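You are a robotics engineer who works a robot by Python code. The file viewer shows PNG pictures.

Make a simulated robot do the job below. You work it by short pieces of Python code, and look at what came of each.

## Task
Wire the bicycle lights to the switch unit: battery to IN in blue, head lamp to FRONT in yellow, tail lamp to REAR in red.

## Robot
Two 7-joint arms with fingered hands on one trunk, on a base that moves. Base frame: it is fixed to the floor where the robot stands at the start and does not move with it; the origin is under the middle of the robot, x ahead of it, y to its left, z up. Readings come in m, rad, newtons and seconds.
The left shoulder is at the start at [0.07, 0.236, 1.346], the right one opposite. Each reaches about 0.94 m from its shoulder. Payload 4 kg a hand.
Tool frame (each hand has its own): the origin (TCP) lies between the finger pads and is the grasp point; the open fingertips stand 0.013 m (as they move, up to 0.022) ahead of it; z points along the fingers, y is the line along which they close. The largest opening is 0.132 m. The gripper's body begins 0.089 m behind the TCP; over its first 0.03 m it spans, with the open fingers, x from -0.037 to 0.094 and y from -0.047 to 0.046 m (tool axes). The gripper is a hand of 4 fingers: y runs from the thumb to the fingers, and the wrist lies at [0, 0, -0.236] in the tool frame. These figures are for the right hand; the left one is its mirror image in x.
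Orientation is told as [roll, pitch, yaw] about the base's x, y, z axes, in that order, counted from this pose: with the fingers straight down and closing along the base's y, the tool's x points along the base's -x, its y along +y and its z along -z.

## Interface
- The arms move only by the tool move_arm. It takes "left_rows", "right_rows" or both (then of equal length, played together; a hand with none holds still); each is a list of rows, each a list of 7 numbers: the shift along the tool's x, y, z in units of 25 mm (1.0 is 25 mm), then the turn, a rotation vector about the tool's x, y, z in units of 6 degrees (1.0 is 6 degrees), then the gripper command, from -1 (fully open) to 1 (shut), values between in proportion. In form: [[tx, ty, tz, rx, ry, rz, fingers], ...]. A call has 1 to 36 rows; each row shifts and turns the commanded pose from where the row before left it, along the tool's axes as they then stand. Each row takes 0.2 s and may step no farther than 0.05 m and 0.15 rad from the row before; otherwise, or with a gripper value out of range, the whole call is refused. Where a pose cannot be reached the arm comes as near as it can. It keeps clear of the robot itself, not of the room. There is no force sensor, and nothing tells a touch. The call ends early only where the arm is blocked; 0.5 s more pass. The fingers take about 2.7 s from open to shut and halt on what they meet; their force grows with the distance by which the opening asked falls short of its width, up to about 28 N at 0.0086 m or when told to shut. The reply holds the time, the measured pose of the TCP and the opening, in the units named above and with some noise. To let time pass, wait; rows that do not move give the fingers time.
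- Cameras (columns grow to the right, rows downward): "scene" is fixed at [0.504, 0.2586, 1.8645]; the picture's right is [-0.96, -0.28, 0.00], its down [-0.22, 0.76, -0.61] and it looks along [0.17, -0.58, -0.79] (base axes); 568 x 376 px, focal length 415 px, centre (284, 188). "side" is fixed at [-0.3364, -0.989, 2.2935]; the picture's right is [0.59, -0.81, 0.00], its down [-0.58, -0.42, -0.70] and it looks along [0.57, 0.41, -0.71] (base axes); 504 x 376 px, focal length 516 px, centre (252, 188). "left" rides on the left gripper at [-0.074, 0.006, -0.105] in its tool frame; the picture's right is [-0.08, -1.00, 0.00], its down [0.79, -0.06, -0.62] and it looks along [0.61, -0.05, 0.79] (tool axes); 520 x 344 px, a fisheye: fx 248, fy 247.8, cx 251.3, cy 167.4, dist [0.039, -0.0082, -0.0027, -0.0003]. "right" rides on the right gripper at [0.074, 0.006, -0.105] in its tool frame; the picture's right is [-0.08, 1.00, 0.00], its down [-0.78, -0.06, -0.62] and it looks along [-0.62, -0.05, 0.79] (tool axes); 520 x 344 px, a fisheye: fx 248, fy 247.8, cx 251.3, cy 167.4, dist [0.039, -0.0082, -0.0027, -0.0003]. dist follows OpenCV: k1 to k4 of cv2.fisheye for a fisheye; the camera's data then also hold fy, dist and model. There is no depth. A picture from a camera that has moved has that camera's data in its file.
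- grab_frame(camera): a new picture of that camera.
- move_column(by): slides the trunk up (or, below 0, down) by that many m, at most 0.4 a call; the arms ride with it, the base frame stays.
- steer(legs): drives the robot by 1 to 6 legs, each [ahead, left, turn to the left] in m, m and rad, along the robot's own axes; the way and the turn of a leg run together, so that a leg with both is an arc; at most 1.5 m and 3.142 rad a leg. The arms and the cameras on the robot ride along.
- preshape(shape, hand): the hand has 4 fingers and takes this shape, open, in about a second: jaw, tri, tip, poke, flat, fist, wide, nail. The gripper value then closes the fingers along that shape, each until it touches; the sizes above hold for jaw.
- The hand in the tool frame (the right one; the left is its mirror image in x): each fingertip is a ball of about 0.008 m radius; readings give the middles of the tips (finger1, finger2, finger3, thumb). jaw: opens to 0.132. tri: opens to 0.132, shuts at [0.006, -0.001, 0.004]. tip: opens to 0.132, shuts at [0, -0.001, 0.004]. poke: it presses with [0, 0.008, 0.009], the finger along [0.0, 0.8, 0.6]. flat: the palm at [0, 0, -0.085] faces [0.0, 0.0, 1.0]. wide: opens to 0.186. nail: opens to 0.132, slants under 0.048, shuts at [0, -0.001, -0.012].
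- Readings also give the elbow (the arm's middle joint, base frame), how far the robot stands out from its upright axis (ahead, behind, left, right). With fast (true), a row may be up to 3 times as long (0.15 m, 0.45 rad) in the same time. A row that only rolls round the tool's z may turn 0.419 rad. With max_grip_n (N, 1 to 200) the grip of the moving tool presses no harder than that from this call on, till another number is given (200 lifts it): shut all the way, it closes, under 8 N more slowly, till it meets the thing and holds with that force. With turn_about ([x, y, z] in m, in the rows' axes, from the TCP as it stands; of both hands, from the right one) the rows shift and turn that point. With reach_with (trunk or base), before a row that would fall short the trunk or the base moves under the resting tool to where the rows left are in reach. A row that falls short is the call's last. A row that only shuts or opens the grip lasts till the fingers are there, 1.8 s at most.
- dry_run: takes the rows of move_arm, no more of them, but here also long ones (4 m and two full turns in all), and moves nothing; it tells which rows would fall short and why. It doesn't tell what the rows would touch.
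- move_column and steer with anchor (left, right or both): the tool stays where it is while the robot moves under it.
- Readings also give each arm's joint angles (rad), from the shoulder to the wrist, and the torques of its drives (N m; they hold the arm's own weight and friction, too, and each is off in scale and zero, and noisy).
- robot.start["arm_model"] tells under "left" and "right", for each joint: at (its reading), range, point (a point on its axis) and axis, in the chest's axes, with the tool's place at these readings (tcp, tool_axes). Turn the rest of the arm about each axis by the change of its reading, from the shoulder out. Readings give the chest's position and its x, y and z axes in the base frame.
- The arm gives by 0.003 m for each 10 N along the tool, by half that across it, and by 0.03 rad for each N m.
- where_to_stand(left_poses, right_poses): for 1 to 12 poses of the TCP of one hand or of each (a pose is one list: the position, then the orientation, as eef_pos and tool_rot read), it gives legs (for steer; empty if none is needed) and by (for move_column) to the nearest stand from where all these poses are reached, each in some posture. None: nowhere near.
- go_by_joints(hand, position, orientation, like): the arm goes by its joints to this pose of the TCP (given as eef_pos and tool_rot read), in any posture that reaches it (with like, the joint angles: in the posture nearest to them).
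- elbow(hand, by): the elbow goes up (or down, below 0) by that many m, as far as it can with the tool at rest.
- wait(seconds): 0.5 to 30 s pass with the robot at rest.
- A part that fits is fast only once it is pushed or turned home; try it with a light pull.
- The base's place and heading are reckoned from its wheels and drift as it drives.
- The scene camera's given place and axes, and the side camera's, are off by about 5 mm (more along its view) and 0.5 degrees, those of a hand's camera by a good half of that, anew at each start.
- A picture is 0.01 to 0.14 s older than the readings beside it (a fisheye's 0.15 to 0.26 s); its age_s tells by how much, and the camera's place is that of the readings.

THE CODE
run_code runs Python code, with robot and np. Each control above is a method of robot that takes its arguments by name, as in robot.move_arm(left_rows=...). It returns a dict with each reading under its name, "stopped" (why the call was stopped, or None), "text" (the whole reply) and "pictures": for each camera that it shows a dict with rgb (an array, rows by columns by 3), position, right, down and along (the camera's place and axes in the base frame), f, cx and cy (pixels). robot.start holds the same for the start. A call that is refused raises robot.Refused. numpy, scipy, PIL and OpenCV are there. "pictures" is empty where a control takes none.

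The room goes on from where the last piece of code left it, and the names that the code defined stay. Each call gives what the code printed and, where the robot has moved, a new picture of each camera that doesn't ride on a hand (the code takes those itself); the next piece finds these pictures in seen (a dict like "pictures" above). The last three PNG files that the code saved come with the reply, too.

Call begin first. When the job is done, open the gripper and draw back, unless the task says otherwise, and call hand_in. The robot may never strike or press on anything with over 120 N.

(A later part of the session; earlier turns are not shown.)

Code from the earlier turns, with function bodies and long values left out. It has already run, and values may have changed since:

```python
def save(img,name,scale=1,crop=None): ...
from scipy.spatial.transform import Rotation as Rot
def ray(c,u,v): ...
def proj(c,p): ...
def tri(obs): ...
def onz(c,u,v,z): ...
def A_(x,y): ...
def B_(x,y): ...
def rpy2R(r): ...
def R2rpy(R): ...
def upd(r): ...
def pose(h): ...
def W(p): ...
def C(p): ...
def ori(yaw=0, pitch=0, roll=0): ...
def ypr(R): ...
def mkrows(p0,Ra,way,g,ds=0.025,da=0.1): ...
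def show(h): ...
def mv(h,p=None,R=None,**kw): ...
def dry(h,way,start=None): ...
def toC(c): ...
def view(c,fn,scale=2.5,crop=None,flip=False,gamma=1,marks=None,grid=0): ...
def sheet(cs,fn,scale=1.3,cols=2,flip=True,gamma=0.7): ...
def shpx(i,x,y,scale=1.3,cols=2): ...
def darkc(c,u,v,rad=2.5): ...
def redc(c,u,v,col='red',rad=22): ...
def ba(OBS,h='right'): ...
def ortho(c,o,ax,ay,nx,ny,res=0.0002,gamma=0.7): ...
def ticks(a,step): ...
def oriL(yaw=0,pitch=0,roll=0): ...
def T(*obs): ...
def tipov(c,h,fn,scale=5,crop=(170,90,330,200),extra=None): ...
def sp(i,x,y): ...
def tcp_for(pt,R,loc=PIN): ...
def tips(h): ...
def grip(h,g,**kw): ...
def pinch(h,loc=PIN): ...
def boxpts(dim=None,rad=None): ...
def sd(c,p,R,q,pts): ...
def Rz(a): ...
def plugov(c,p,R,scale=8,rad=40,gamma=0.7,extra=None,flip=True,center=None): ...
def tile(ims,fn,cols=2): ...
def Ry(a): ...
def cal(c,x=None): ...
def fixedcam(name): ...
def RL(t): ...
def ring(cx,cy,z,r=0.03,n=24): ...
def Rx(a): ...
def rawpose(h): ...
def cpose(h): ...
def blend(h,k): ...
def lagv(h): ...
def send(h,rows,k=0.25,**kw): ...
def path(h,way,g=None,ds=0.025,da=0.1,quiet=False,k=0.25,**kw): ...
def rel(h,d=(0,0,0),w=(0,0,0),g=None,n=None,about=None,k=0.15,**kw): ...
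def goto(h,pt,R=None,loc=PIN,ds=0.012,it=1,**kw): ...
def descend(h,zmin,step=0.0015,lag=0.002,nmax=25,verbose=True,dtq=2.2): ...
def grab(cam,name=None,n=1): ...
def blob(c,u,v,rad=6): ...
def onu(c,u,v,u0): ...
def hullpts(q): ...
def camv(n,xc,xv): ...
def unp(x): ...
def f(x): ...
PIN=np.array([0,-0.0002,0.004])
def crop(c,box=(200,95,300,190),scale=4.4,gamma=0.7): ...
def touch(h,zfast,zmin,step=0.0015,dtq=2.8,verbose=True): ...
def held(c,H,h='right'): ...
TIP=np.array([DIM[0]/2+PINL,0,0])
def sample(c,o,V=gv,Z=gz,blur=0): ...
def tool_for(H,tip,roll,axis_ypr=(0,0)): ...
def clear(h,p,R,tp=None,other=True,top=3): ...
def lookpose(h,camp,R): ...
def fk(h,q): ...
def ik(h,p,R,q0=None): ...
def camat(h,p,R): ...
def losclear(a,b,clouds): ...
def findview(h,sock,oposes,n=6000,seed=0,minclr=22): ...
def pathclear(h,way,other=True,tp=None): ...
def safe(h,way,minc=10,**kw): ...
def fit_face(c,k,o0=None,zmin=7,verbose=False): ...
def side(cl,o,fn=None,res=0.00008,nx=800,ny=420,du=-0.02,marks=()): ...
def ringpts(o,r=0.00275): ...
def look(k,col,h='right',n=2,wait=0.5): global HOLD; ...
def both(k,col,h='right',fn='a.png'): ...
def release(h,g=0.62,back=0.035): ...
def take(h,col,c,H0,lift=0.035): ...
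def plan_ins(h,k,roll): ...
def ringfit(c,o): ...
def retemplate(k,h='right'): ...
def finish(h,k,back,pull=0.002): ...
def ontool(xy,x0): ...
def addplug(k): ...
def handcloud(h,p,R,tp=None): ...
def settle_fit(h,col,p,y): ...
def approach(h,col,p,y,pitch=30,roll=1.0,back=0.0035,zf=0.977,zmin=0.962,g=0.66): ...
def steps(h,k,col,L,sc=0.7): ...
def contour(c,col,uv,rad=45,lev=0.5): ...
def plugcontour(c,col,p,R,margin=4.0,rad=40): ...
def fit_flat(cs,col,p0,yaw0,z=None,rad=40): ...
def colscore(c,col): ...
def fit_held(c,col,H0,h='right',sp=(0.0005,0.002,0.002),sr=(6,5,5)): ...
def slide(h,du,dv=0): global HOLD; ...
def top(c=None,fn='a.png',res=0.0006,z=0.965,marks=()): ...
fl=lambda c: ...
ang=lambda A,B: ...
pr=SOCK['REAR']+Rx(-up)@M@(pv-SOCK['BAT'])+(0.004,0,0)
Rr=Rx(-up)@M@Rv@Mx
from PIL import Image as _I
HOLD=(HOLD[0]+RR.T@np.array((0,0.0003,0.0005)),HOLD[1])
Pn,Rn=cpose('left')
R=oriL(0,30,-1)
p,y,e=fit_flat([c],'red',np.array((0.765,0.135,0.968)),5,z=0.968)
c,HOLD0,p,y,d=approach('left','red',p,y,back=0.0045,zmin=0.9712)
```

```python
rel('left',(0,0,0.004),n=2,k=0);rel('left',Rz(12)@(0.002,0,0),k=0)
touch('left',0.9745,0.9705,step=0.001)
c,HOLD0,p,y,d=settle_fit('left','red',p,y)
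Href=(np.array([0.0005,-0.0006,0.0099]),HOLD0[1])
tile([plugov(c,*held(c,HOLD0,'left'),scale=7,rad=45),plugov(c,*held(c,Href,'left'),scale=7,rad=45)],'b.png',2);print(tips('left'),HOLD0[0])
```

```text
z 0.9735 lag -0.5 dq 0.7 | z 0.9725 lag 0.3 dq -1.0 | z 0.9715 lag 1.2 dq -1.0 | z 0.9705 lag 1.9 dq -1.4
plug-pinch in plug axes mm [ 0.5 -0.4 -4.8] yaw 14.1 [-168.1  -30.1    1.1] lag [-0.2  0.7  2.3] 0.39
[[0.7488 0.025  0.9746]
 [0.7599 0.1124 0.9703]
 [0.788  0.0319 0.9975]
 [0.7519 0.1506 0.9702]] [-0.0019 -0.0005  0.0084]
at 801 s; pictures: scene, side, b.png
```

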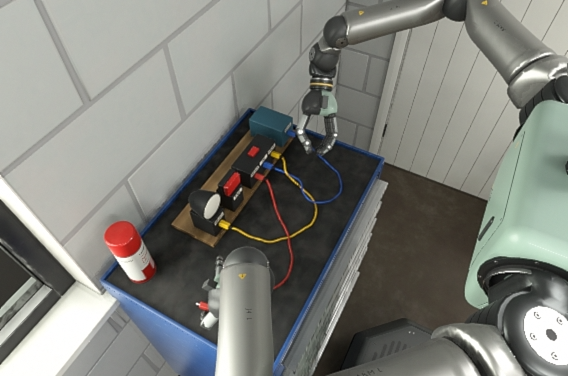

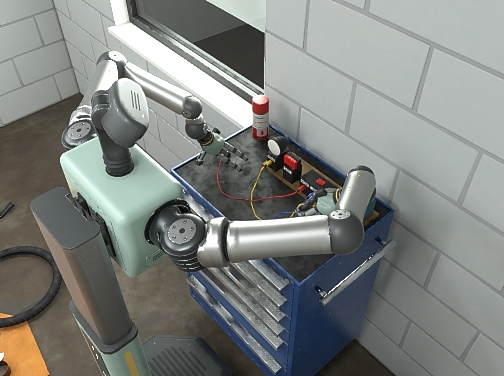

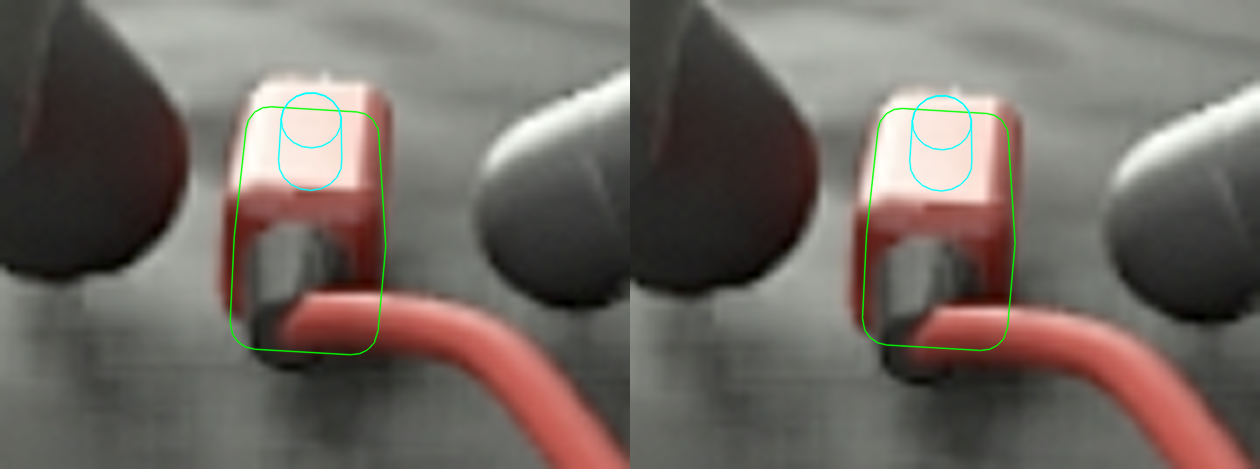

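```python
HOLDprev=HOLD
HOLD0=(np.array([0.0010,-0.0006,0.0102]),cpose('left')[1].T@Rz(12.3))
H,c2=take('left','red',c,HOLD0)
ims=[]
for dy in(0.0005,0.001):
    Hh=(HOLD0[0]+(0.0002,dy,-0.0008),HOLD0[1]);ims.append(plugov(c2,*held(c2,Hh,'left'),scale=8,rad=30))
ims.append(plugov(c2,*held(c2,HOLDprev,'left'),scale=8,rad=30))
tile(ims,'b.png',3)
HOLD=HOLDprev
for r in(-15,-22,-28,-34,-40):
    print(r);ops=plan_ins('left','TAIL',r)
```

```text
0.0131 [[-0.0233, 0.0778, 0.0037], [0.0001, 0.0114, 0.0032], [0.0229, 0.0784, 0.0039], [0.0003, -0.0141, 0.0029]] [ 0.3163  0.8018 -0.033 ]
shift in the grip [ 0.   -0.56  0.51 -2.31  0.4  -2.09  0.43] 0.28
-15
seated clearance {'switch': 1.2, 'plugREAR': 5.9, 'cabREAR': 9.2, 'tail': 13.9} [-171.1364  -26.1074   17.7159]
-22
seated clearance {'switch': 9.5, 'taillens': 11.5, 'tail': 13.9, 'plugREAR': 14.5} [-167.8537  -24.8291   25.3402]
-28
seated clearance {'taillens': 7.3, 'plugHEAD': 10.0, 'cabHEAD': 13.2, 'tail': 13.9} [-165.2371  -23.4315   31.7347]
-34
seated clearance {'taillens': 3.4, 'plugHEAD': 5.1, 'cabHEAD': 7.0, 'tail': 13.9} [-162.8329  -21.7794   37.9836]
-40
seated clearance {'taillens': 1.6, 'cabHEAD': 2.2, 'plugHEAD': 2.3, 'tail': 13.9} [-160.6618  -19.8983   44.0806]
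at 806 s; pictures: scene, side, a.png, b.png
```

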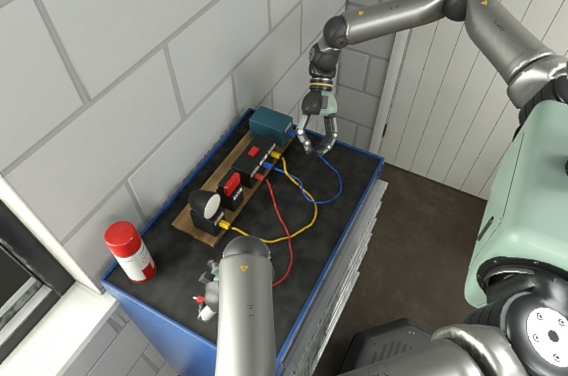

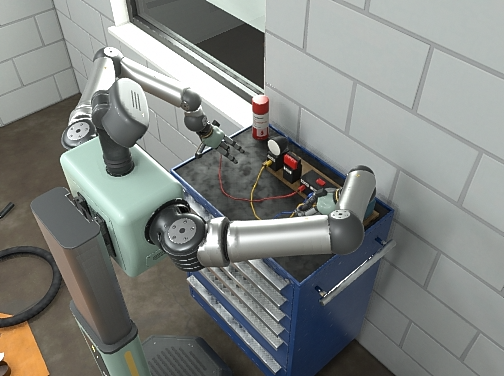

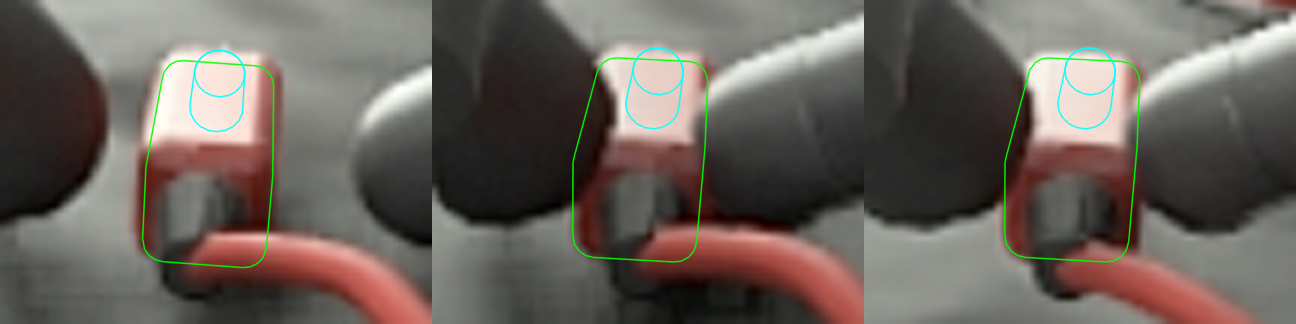

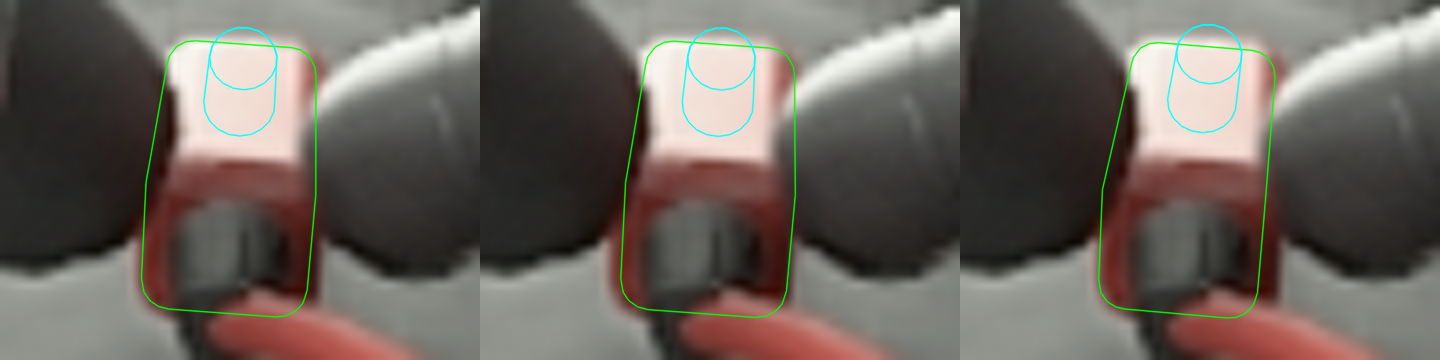

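```python
HOLD=(HOLDprev[0]+(0,0.0002,0),HOLDprev[1])
ops=plan_ins('left','TAIL',-23)
Pn,Rn=cpose('left')
ok=safe('left',[(Pn+(-0.01,-0.02,0.05),Rn),(np.array((0.745,-0.04,1.065)),ops[0][1]),(ops[0][0]+(-0.02,0,0.012),ops[0][1]),ops[0]],minc=8,ds=0.012)
pr2=pr+(0,0.082,0.002)
ok=safe('right',[(pr2,Rr)],minc=12,ds=0.012)
t=retemplate('TAIL','left')
d,im=both('TAIL','red','left');tile(im,'a.png')
tile([fl(grab('right',n=2)),fl(grab('left',n=2))],'b.png',2)
_I.fromarray(t).save('c.png')
```

```text
seated clearance {'switch': 10.5, 'taillens': 10.8, 'tail': 13.9, 'plugHEAD': 14.8} [-167.404   -24.6149   26.4156]
{'cabHEAD': 20.6, 'cabREAR': 21.3, 'table': 29.1, 'switch': 33.6} every row is in reach
left p [ 0.7743 -0.1292  1.0212] ypr [-167.4  -24.7   26.4] gap 0.013 q [1.665, 0.548, -1.904, 1.908, -0.766, -0.398, 1.346] elb [0.564 0.249 1.367]
   err mm [ 0.2  0.5 -0.7] lag [ 0.5  1.5 -2.1]
{'hand': 29.3, 'cabFRONT': 52.6, 'cabIN': 54.2, 'bat': 57.6} every row is in reach
right p [ 0.7146 -0.2487  1.0684] ypr [131.2  42.7 -14.3] gap 0.0099 q [1.74, 0.749, -1.962, 1.58, -0.827, 0.785, -1.15] elb [ 0.521 -0.595  1.38 ]
   err mm [-0.   0.3 -0.3] lag [-0.1  0.9 -0.9]
ring shift [ 0.   0.5 -0.5] [ 0.8346 -0.1356  1.0108]
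tip-socket mm [-29.09   2.38   0.64] socket off [-0.1  0.1  0. ] lag [ 0.4  1.8 -1.9] tq [18.94, 0.81, 11.86, 0.08]
at 816 s; pictures: scene, side, a.png, b.png, c.png
```

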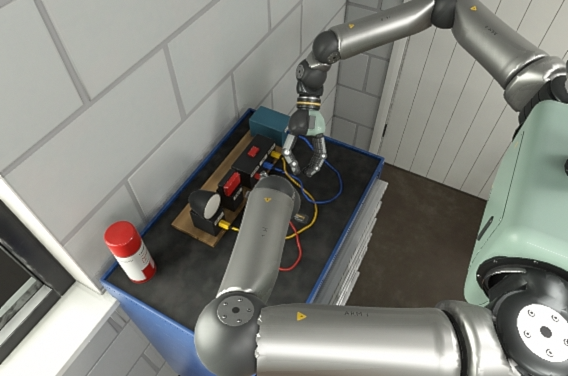

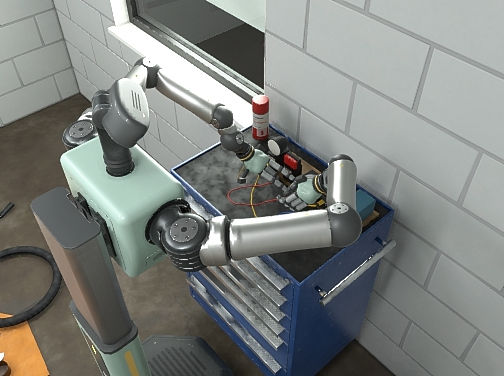

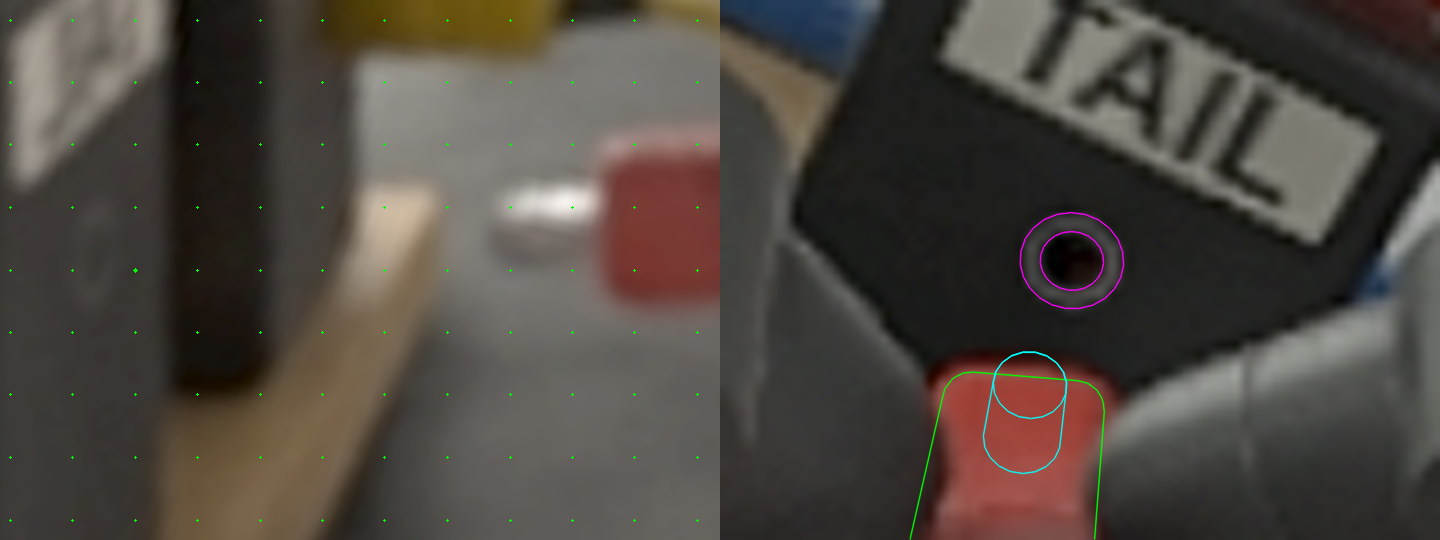

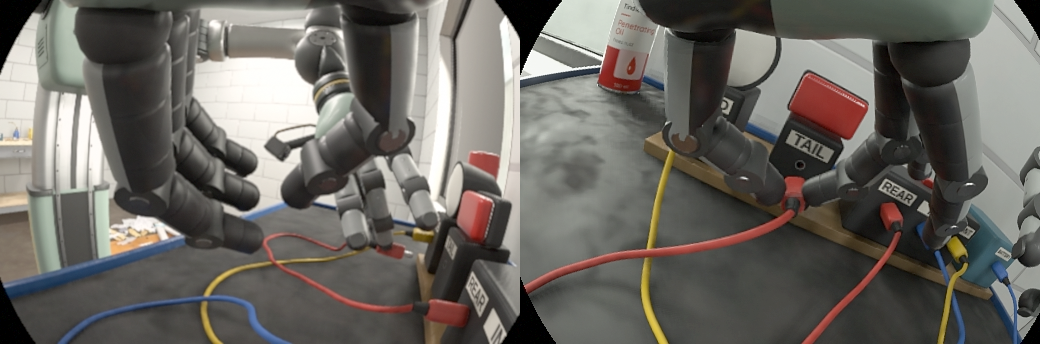

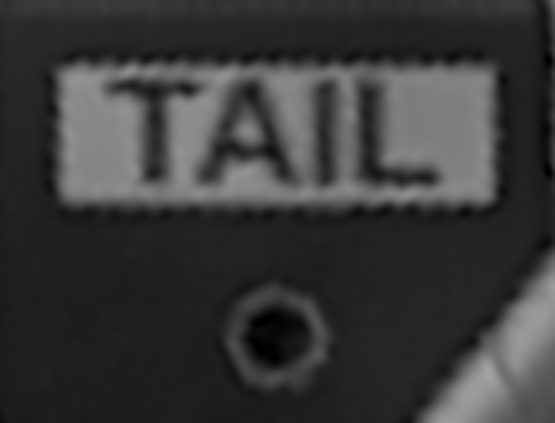

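```python
slide('left',-0.0025)
rel('left',(0.010,-0.0022,-0.0012),n=3,k=0)
rel('left',(0.014,0,0),n=4,k=0)
d,im=both('TAIL','red','left');tile(im,'a.png')
view(grab('right',n=2),'b.png',5,(30,50,190,170),flip=True,gamma=0.7)
```

```text
tip-socket mm [-7.92 -0.98  0.35] socket off [0.2 1.6 0.2] lag [0.8 0.3 0.3] tq [19.46, 0.79, 11.99, -0.02]
at 819 s; pictures: scene, side, a.png, b.png
```

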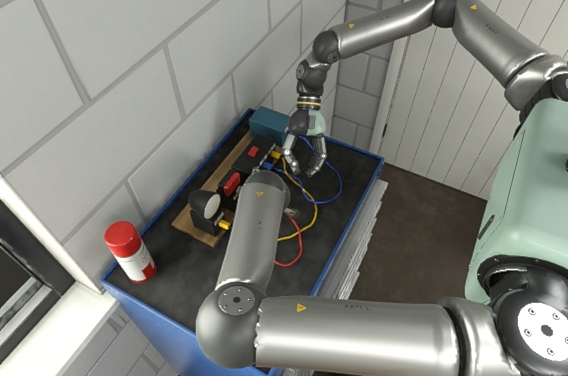

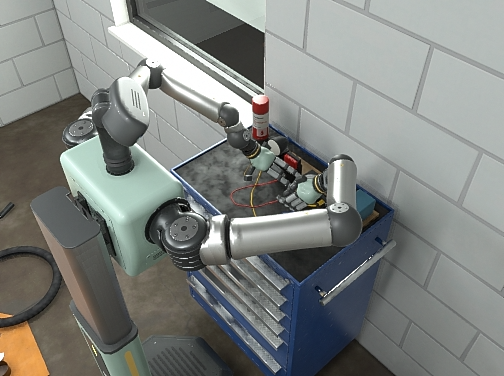

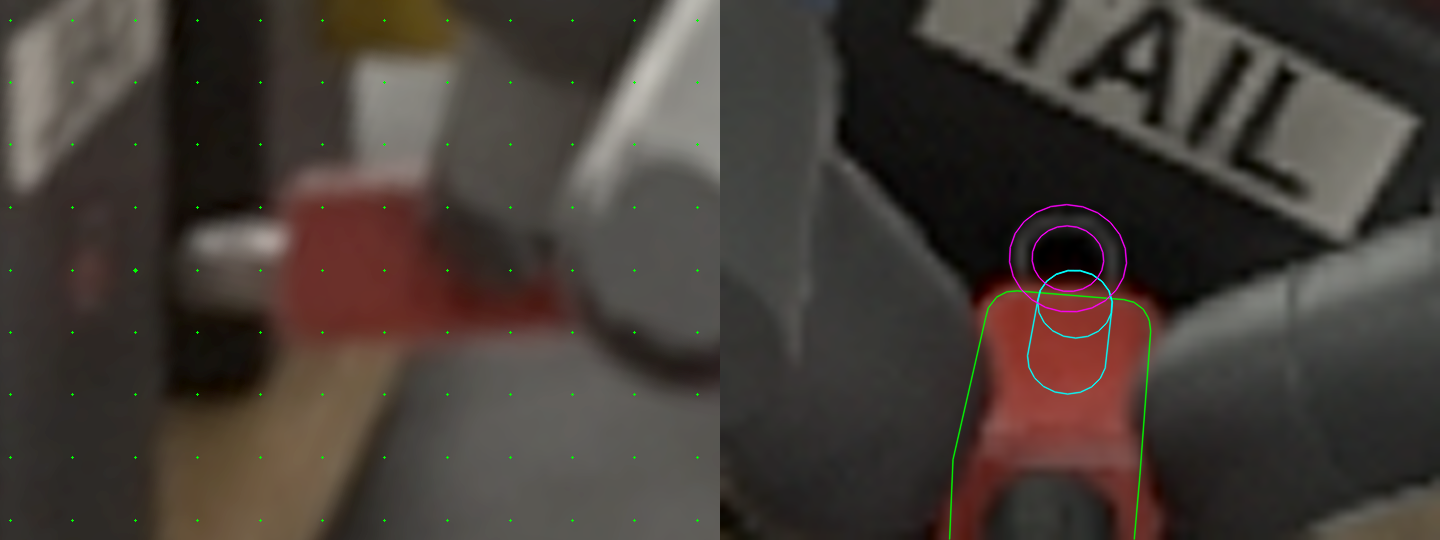

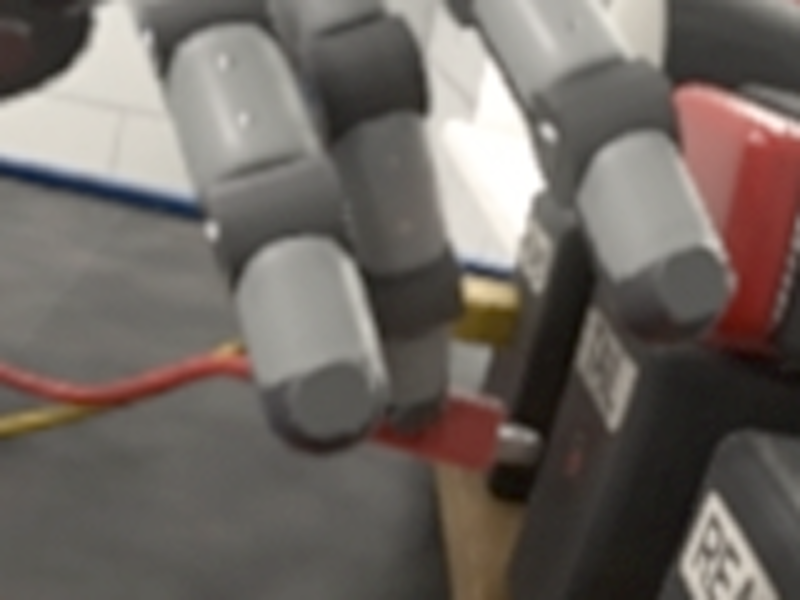

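```python
pp,RR=cpose('left');Rp=RR@HOLD[1];tip=pp+RR@(HOLD[0]+HOLD[1]@TIP)
Rn=Rot.from_rotvec(np.radians(2.3)*np.array([0,1,0])).as_matrix()@Rp
HOLD=(RR.T@(tip-Rn@TIP-pp),RR.T@Rn)
P1,R1=tool_for(HOLD,tip+(0.0035,0.0006,0.0),-23)
print(clear('left',P1+(0.013,0,0),R1,top=5))
path('left',[(P1,R1)],ds=0.002,da=0.02,k=0,quiet=True)
d,im=both('TAIL','red','left');tile(im,'a.png')
```

```text
{'switch': 8.3, 'tail': 9.3, 'taillens': 9.6, 'plugREAR': 11.1, 'plugHEAD': 11.7}
tip-socket mm [-5.63  0.73  0.83] socket off [ 1.4  0.5 -0.2] lag [-1.5  1.1  0.8] tq [19.06, 1.13, 12.38, -0.14]
at 820 s; pictures: scene, side, a.png
```

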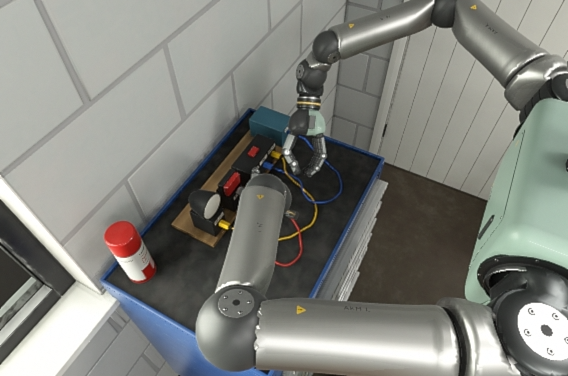

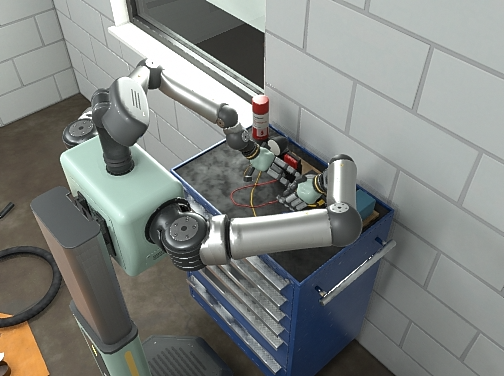

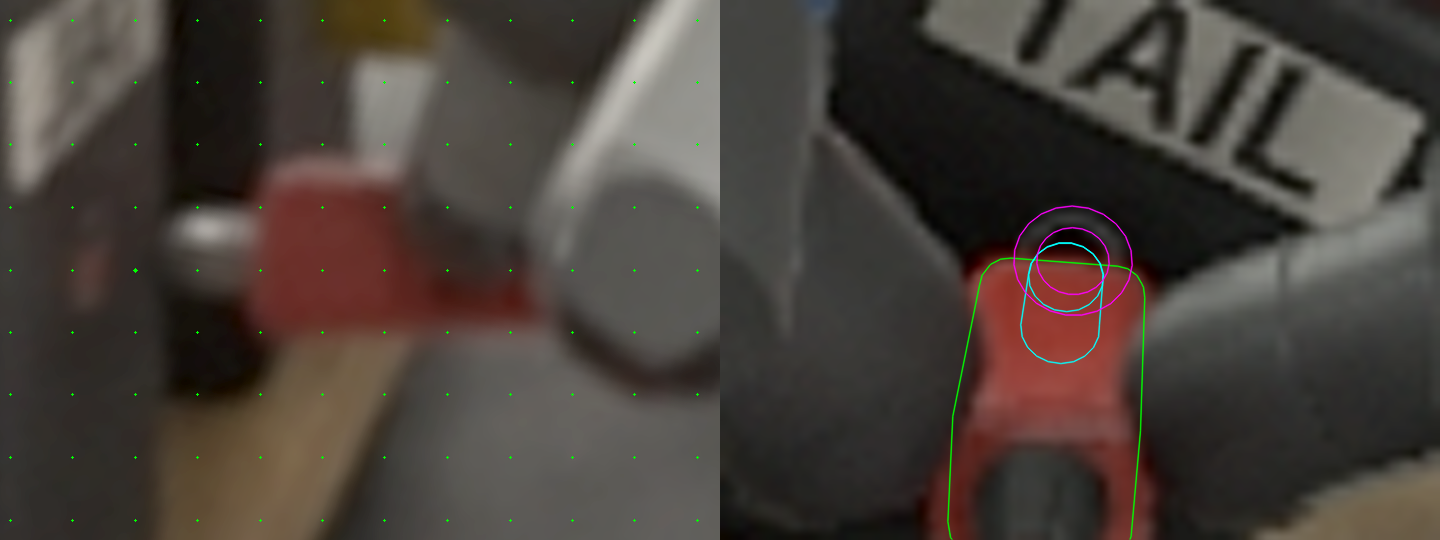

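```python
steps('left','TAIL','red',[(3,-0.45,-0.4)],sc=1)
```

```text
tip-socket mm [-1.96 -0.02 -0.99] socket off [0.8 0.8 1.2] lag [ 0.5  0.7 -1.8] tq [19.74, 1.55, 12.06, -0.15]
at 821 s; pictures: scene, side, a.png
```

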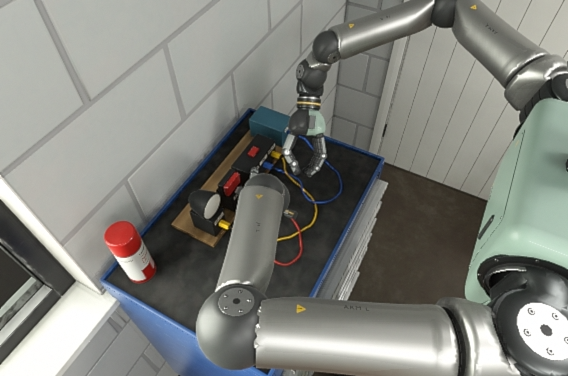

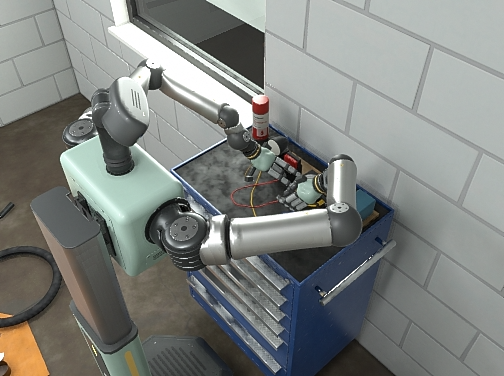

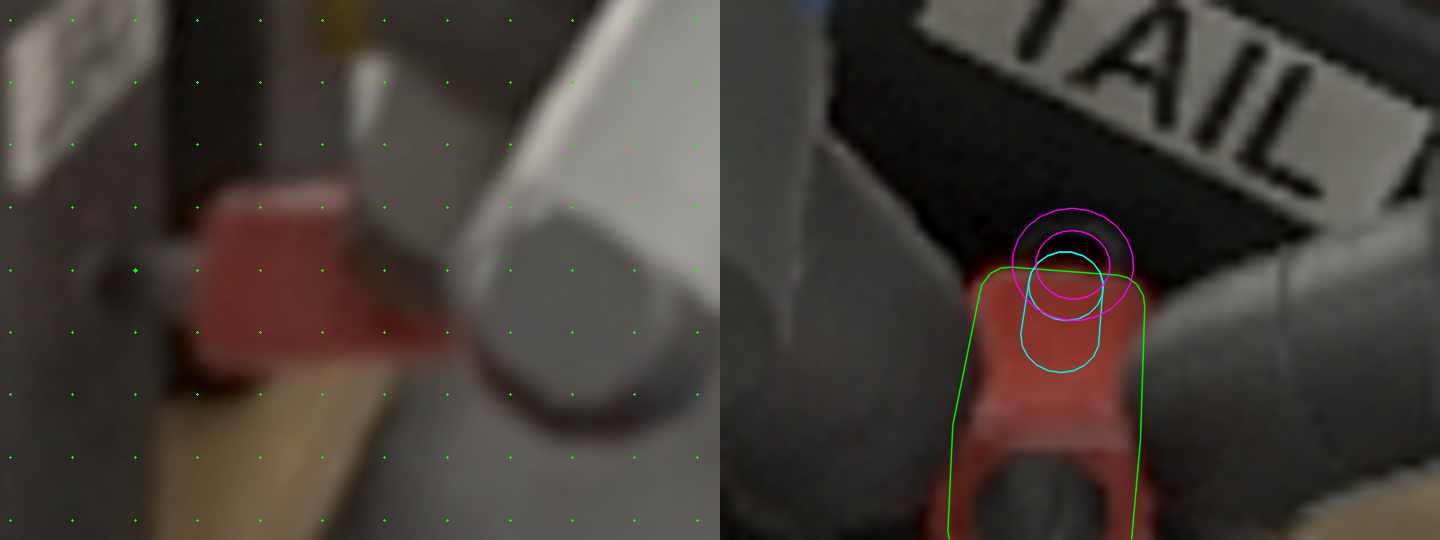

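```python
steps('left','TAIL','red',[(-2,0,0.2),(0,-0.2,1.0)],sc=0.9)
```

```text
tip-socket mm [-3.9   0.87 -0.16] socket off [ 0.7 -0.1  0.5] lag [-0.3  3.2 -0.5] tq [19.53, 0.73, 12.05, -0.16]
tip-socket mm [-3.93 -0.29 -0.07] socket off [0.7 0.9 1.4] lag [-0.3 -0.4 -1.5] tq [19.82, 0.54, 12.36, -0.22]
at 824 s; pictures: scene, side, a.png
```

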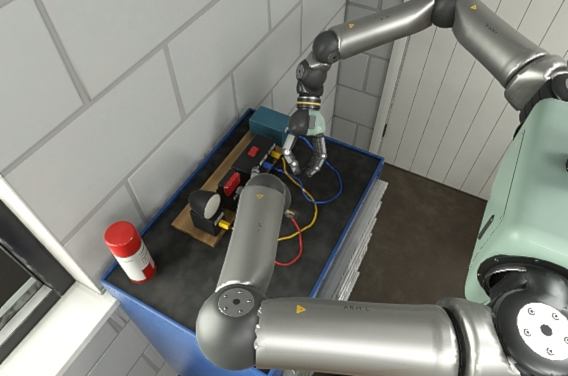

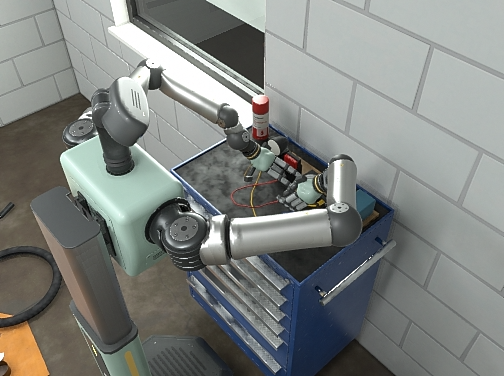

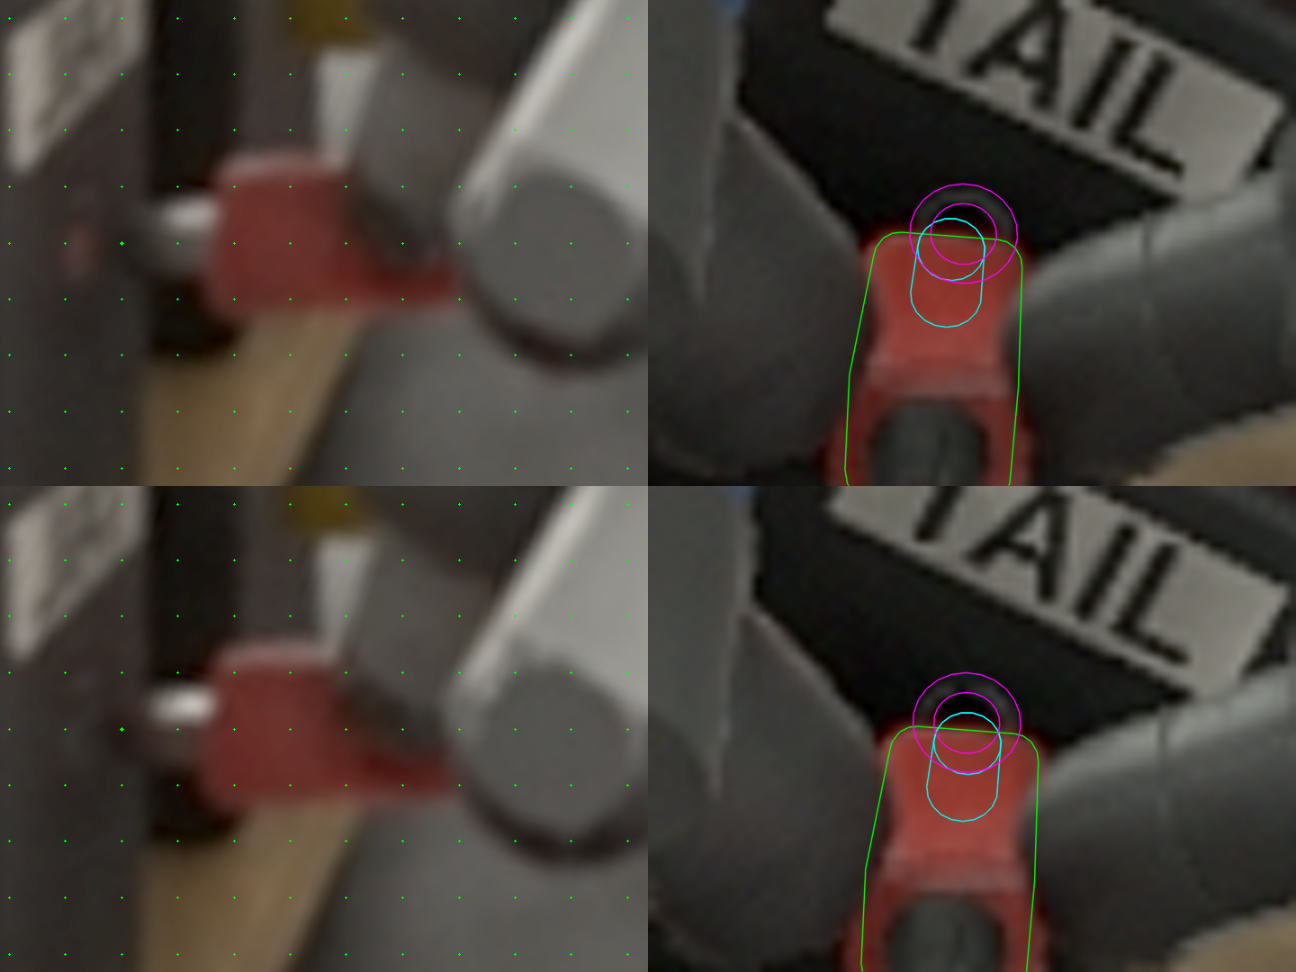

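```python
steps('left','TAIL','red',[(1.2,0.3,0.7)],sc=1)
```

```text
tip-socket mm [-1.36  0.7   1.16] socket off [-0.6  0.2  0.9] lag [ 0.4  2.  -0.9] tq [19.36, 0.98, 12.2, 0.01]
at 825 s; pictures: scene, side, a.png
```

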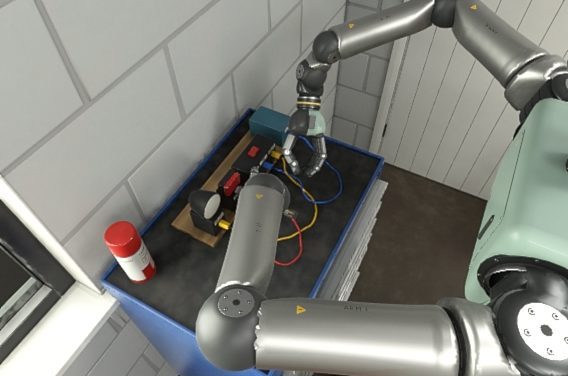

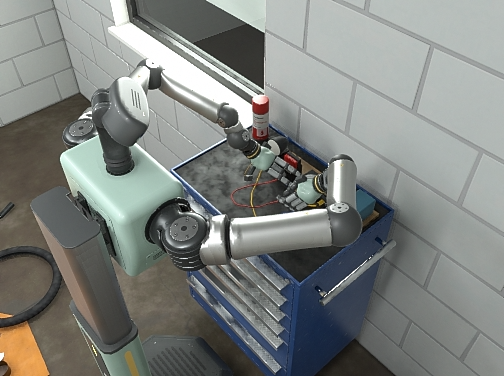

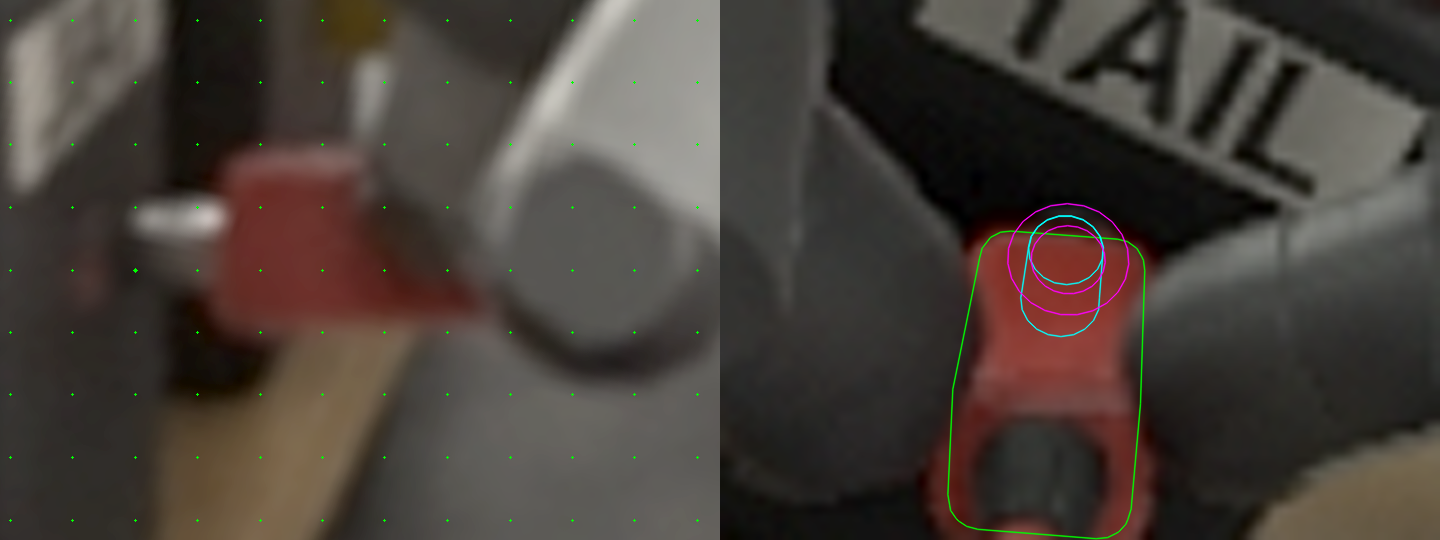

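```python
steps('left','TAIL','red',[(1.0,-0.3,-0.5)],sc=1)
```

```text
tip-socket mm [-1.53  0.67  1.18] socket off [ 0.5 -0.1  0.4] lag [-0.6  2.3 -0.4] tq [19.78, 1.41, 12.17, -0.45]
at 826 s; pictures: scene, side, a.png
```

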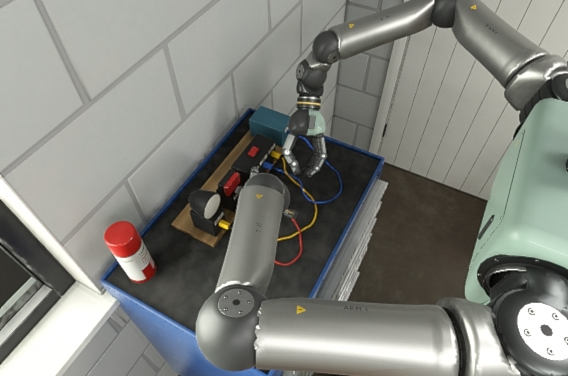

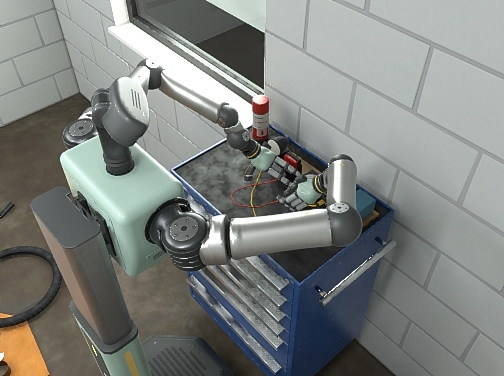

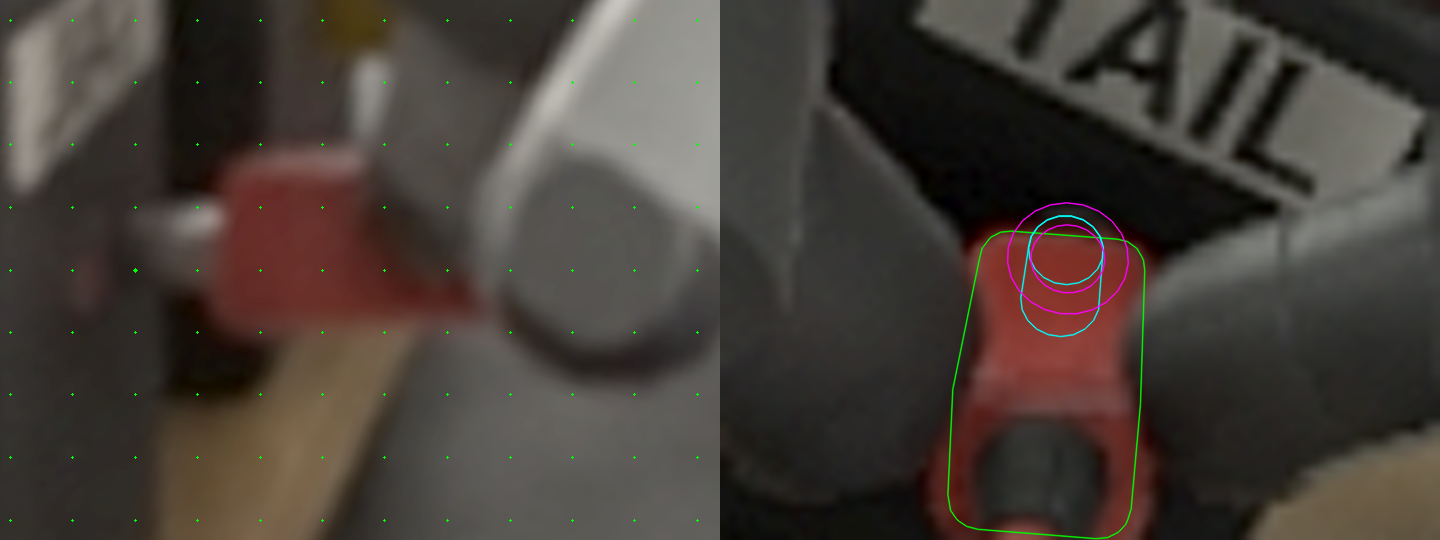

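```python
steps('left','TAIL','red',[(1.5,-0.2,-0.35)],sc=1)
```

```text
tip-socket mm [0.74 0.47 1.25] socket off [-0.2 -0.1 -0. ] lag [ 0.8  1.8 -0. ] tq [19.99, 1.24, 12.42, -0.83]
at 827 s; pictures: scene, side, a.png
```

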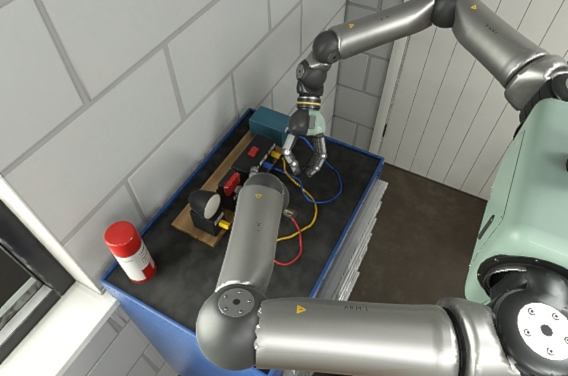

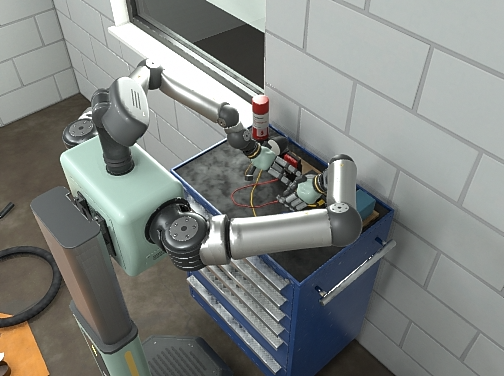

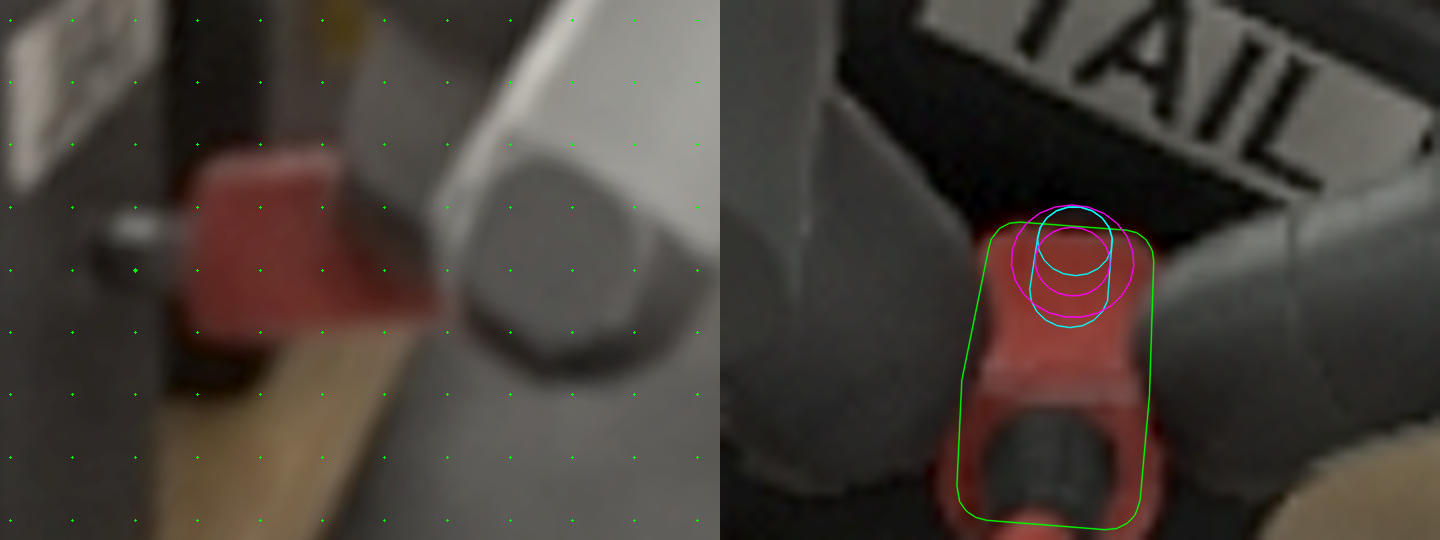

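```python
steps('left','TAIL','red',[(2,-0.4,-1.0),(2.5,-0.3,-1.0),(2.5,0,0)])
```

```text
tip-socket mm [1.99 0.02 0.14] socket off [ 0.5 -0.   0.1] lag [-0.5  0.7  0.6] tq [20.26, 0.78, 12.31, -1.08]
tip-socket mm [ 3.12 -0.14 -1.04] socket off [ 1.9 -0.2  0.3] lag [-2.2  1.5  0.1] tq [20.66, 1.77, 12.3, -3.02]
tip-socket mm [ 4.48 -0.33 -0.96] socket off [3.  0.  0.2] lag [-4.1  2.   1.2] tq [21.94, 1.13, 12.9, -3.81]
at 831 s; pictures: scene, side, a.png
```

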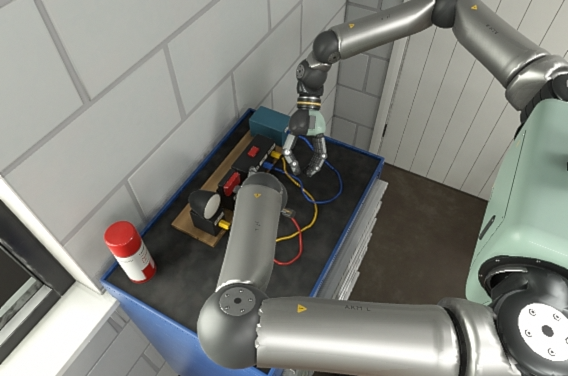

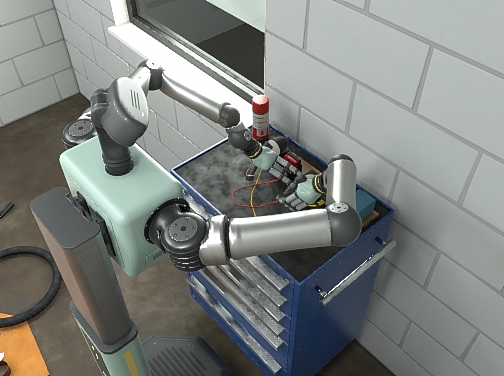

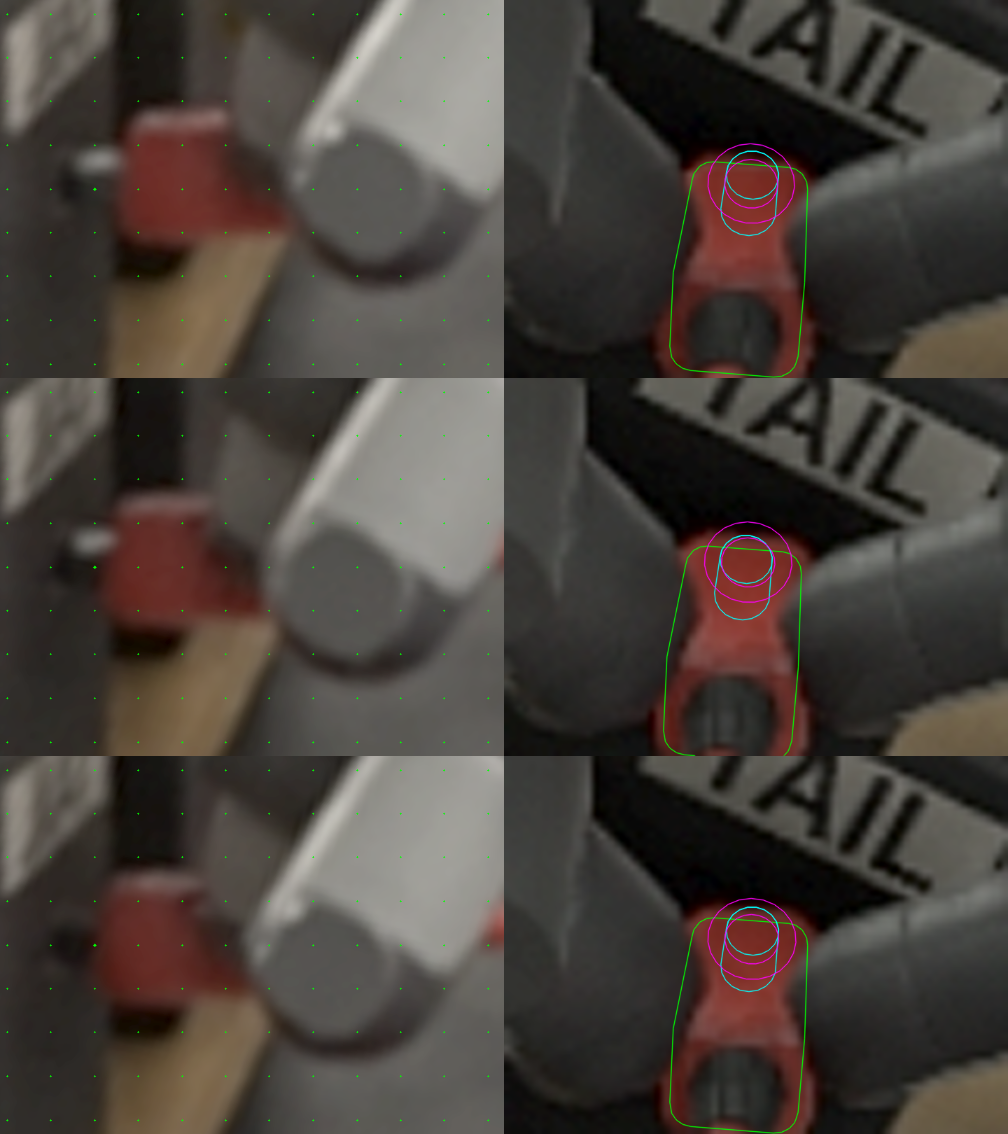

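```python
steps('left','TAIL','red',[(2.5,0,0),(2,0,0),(1.5,0,0)])
```

```text
tip-socket mm [ 5.56 -0.4  -0.77] socket off [4.4 0.1 0. ] lag [-4.5  0.7  0.4] tq [22.55, 1.94, 13.41, -5.26]
tip-socket mm [ 6.5  -0.47 -1.03] socket off [5.5 0.2 0.3] lag [-5.5  0.6 -0.7] tq [23.24, 2.09, 13.68, -7.34]
tip-socket mm [ 9.61 -0.35 -1.08] socket off [3.9 0.  0.3] lag [-3.3  1.6  0.9] tq [22.0, 2.41, 12.65, -5.63]
at 834 s; pictures: scene, side, a.png
```

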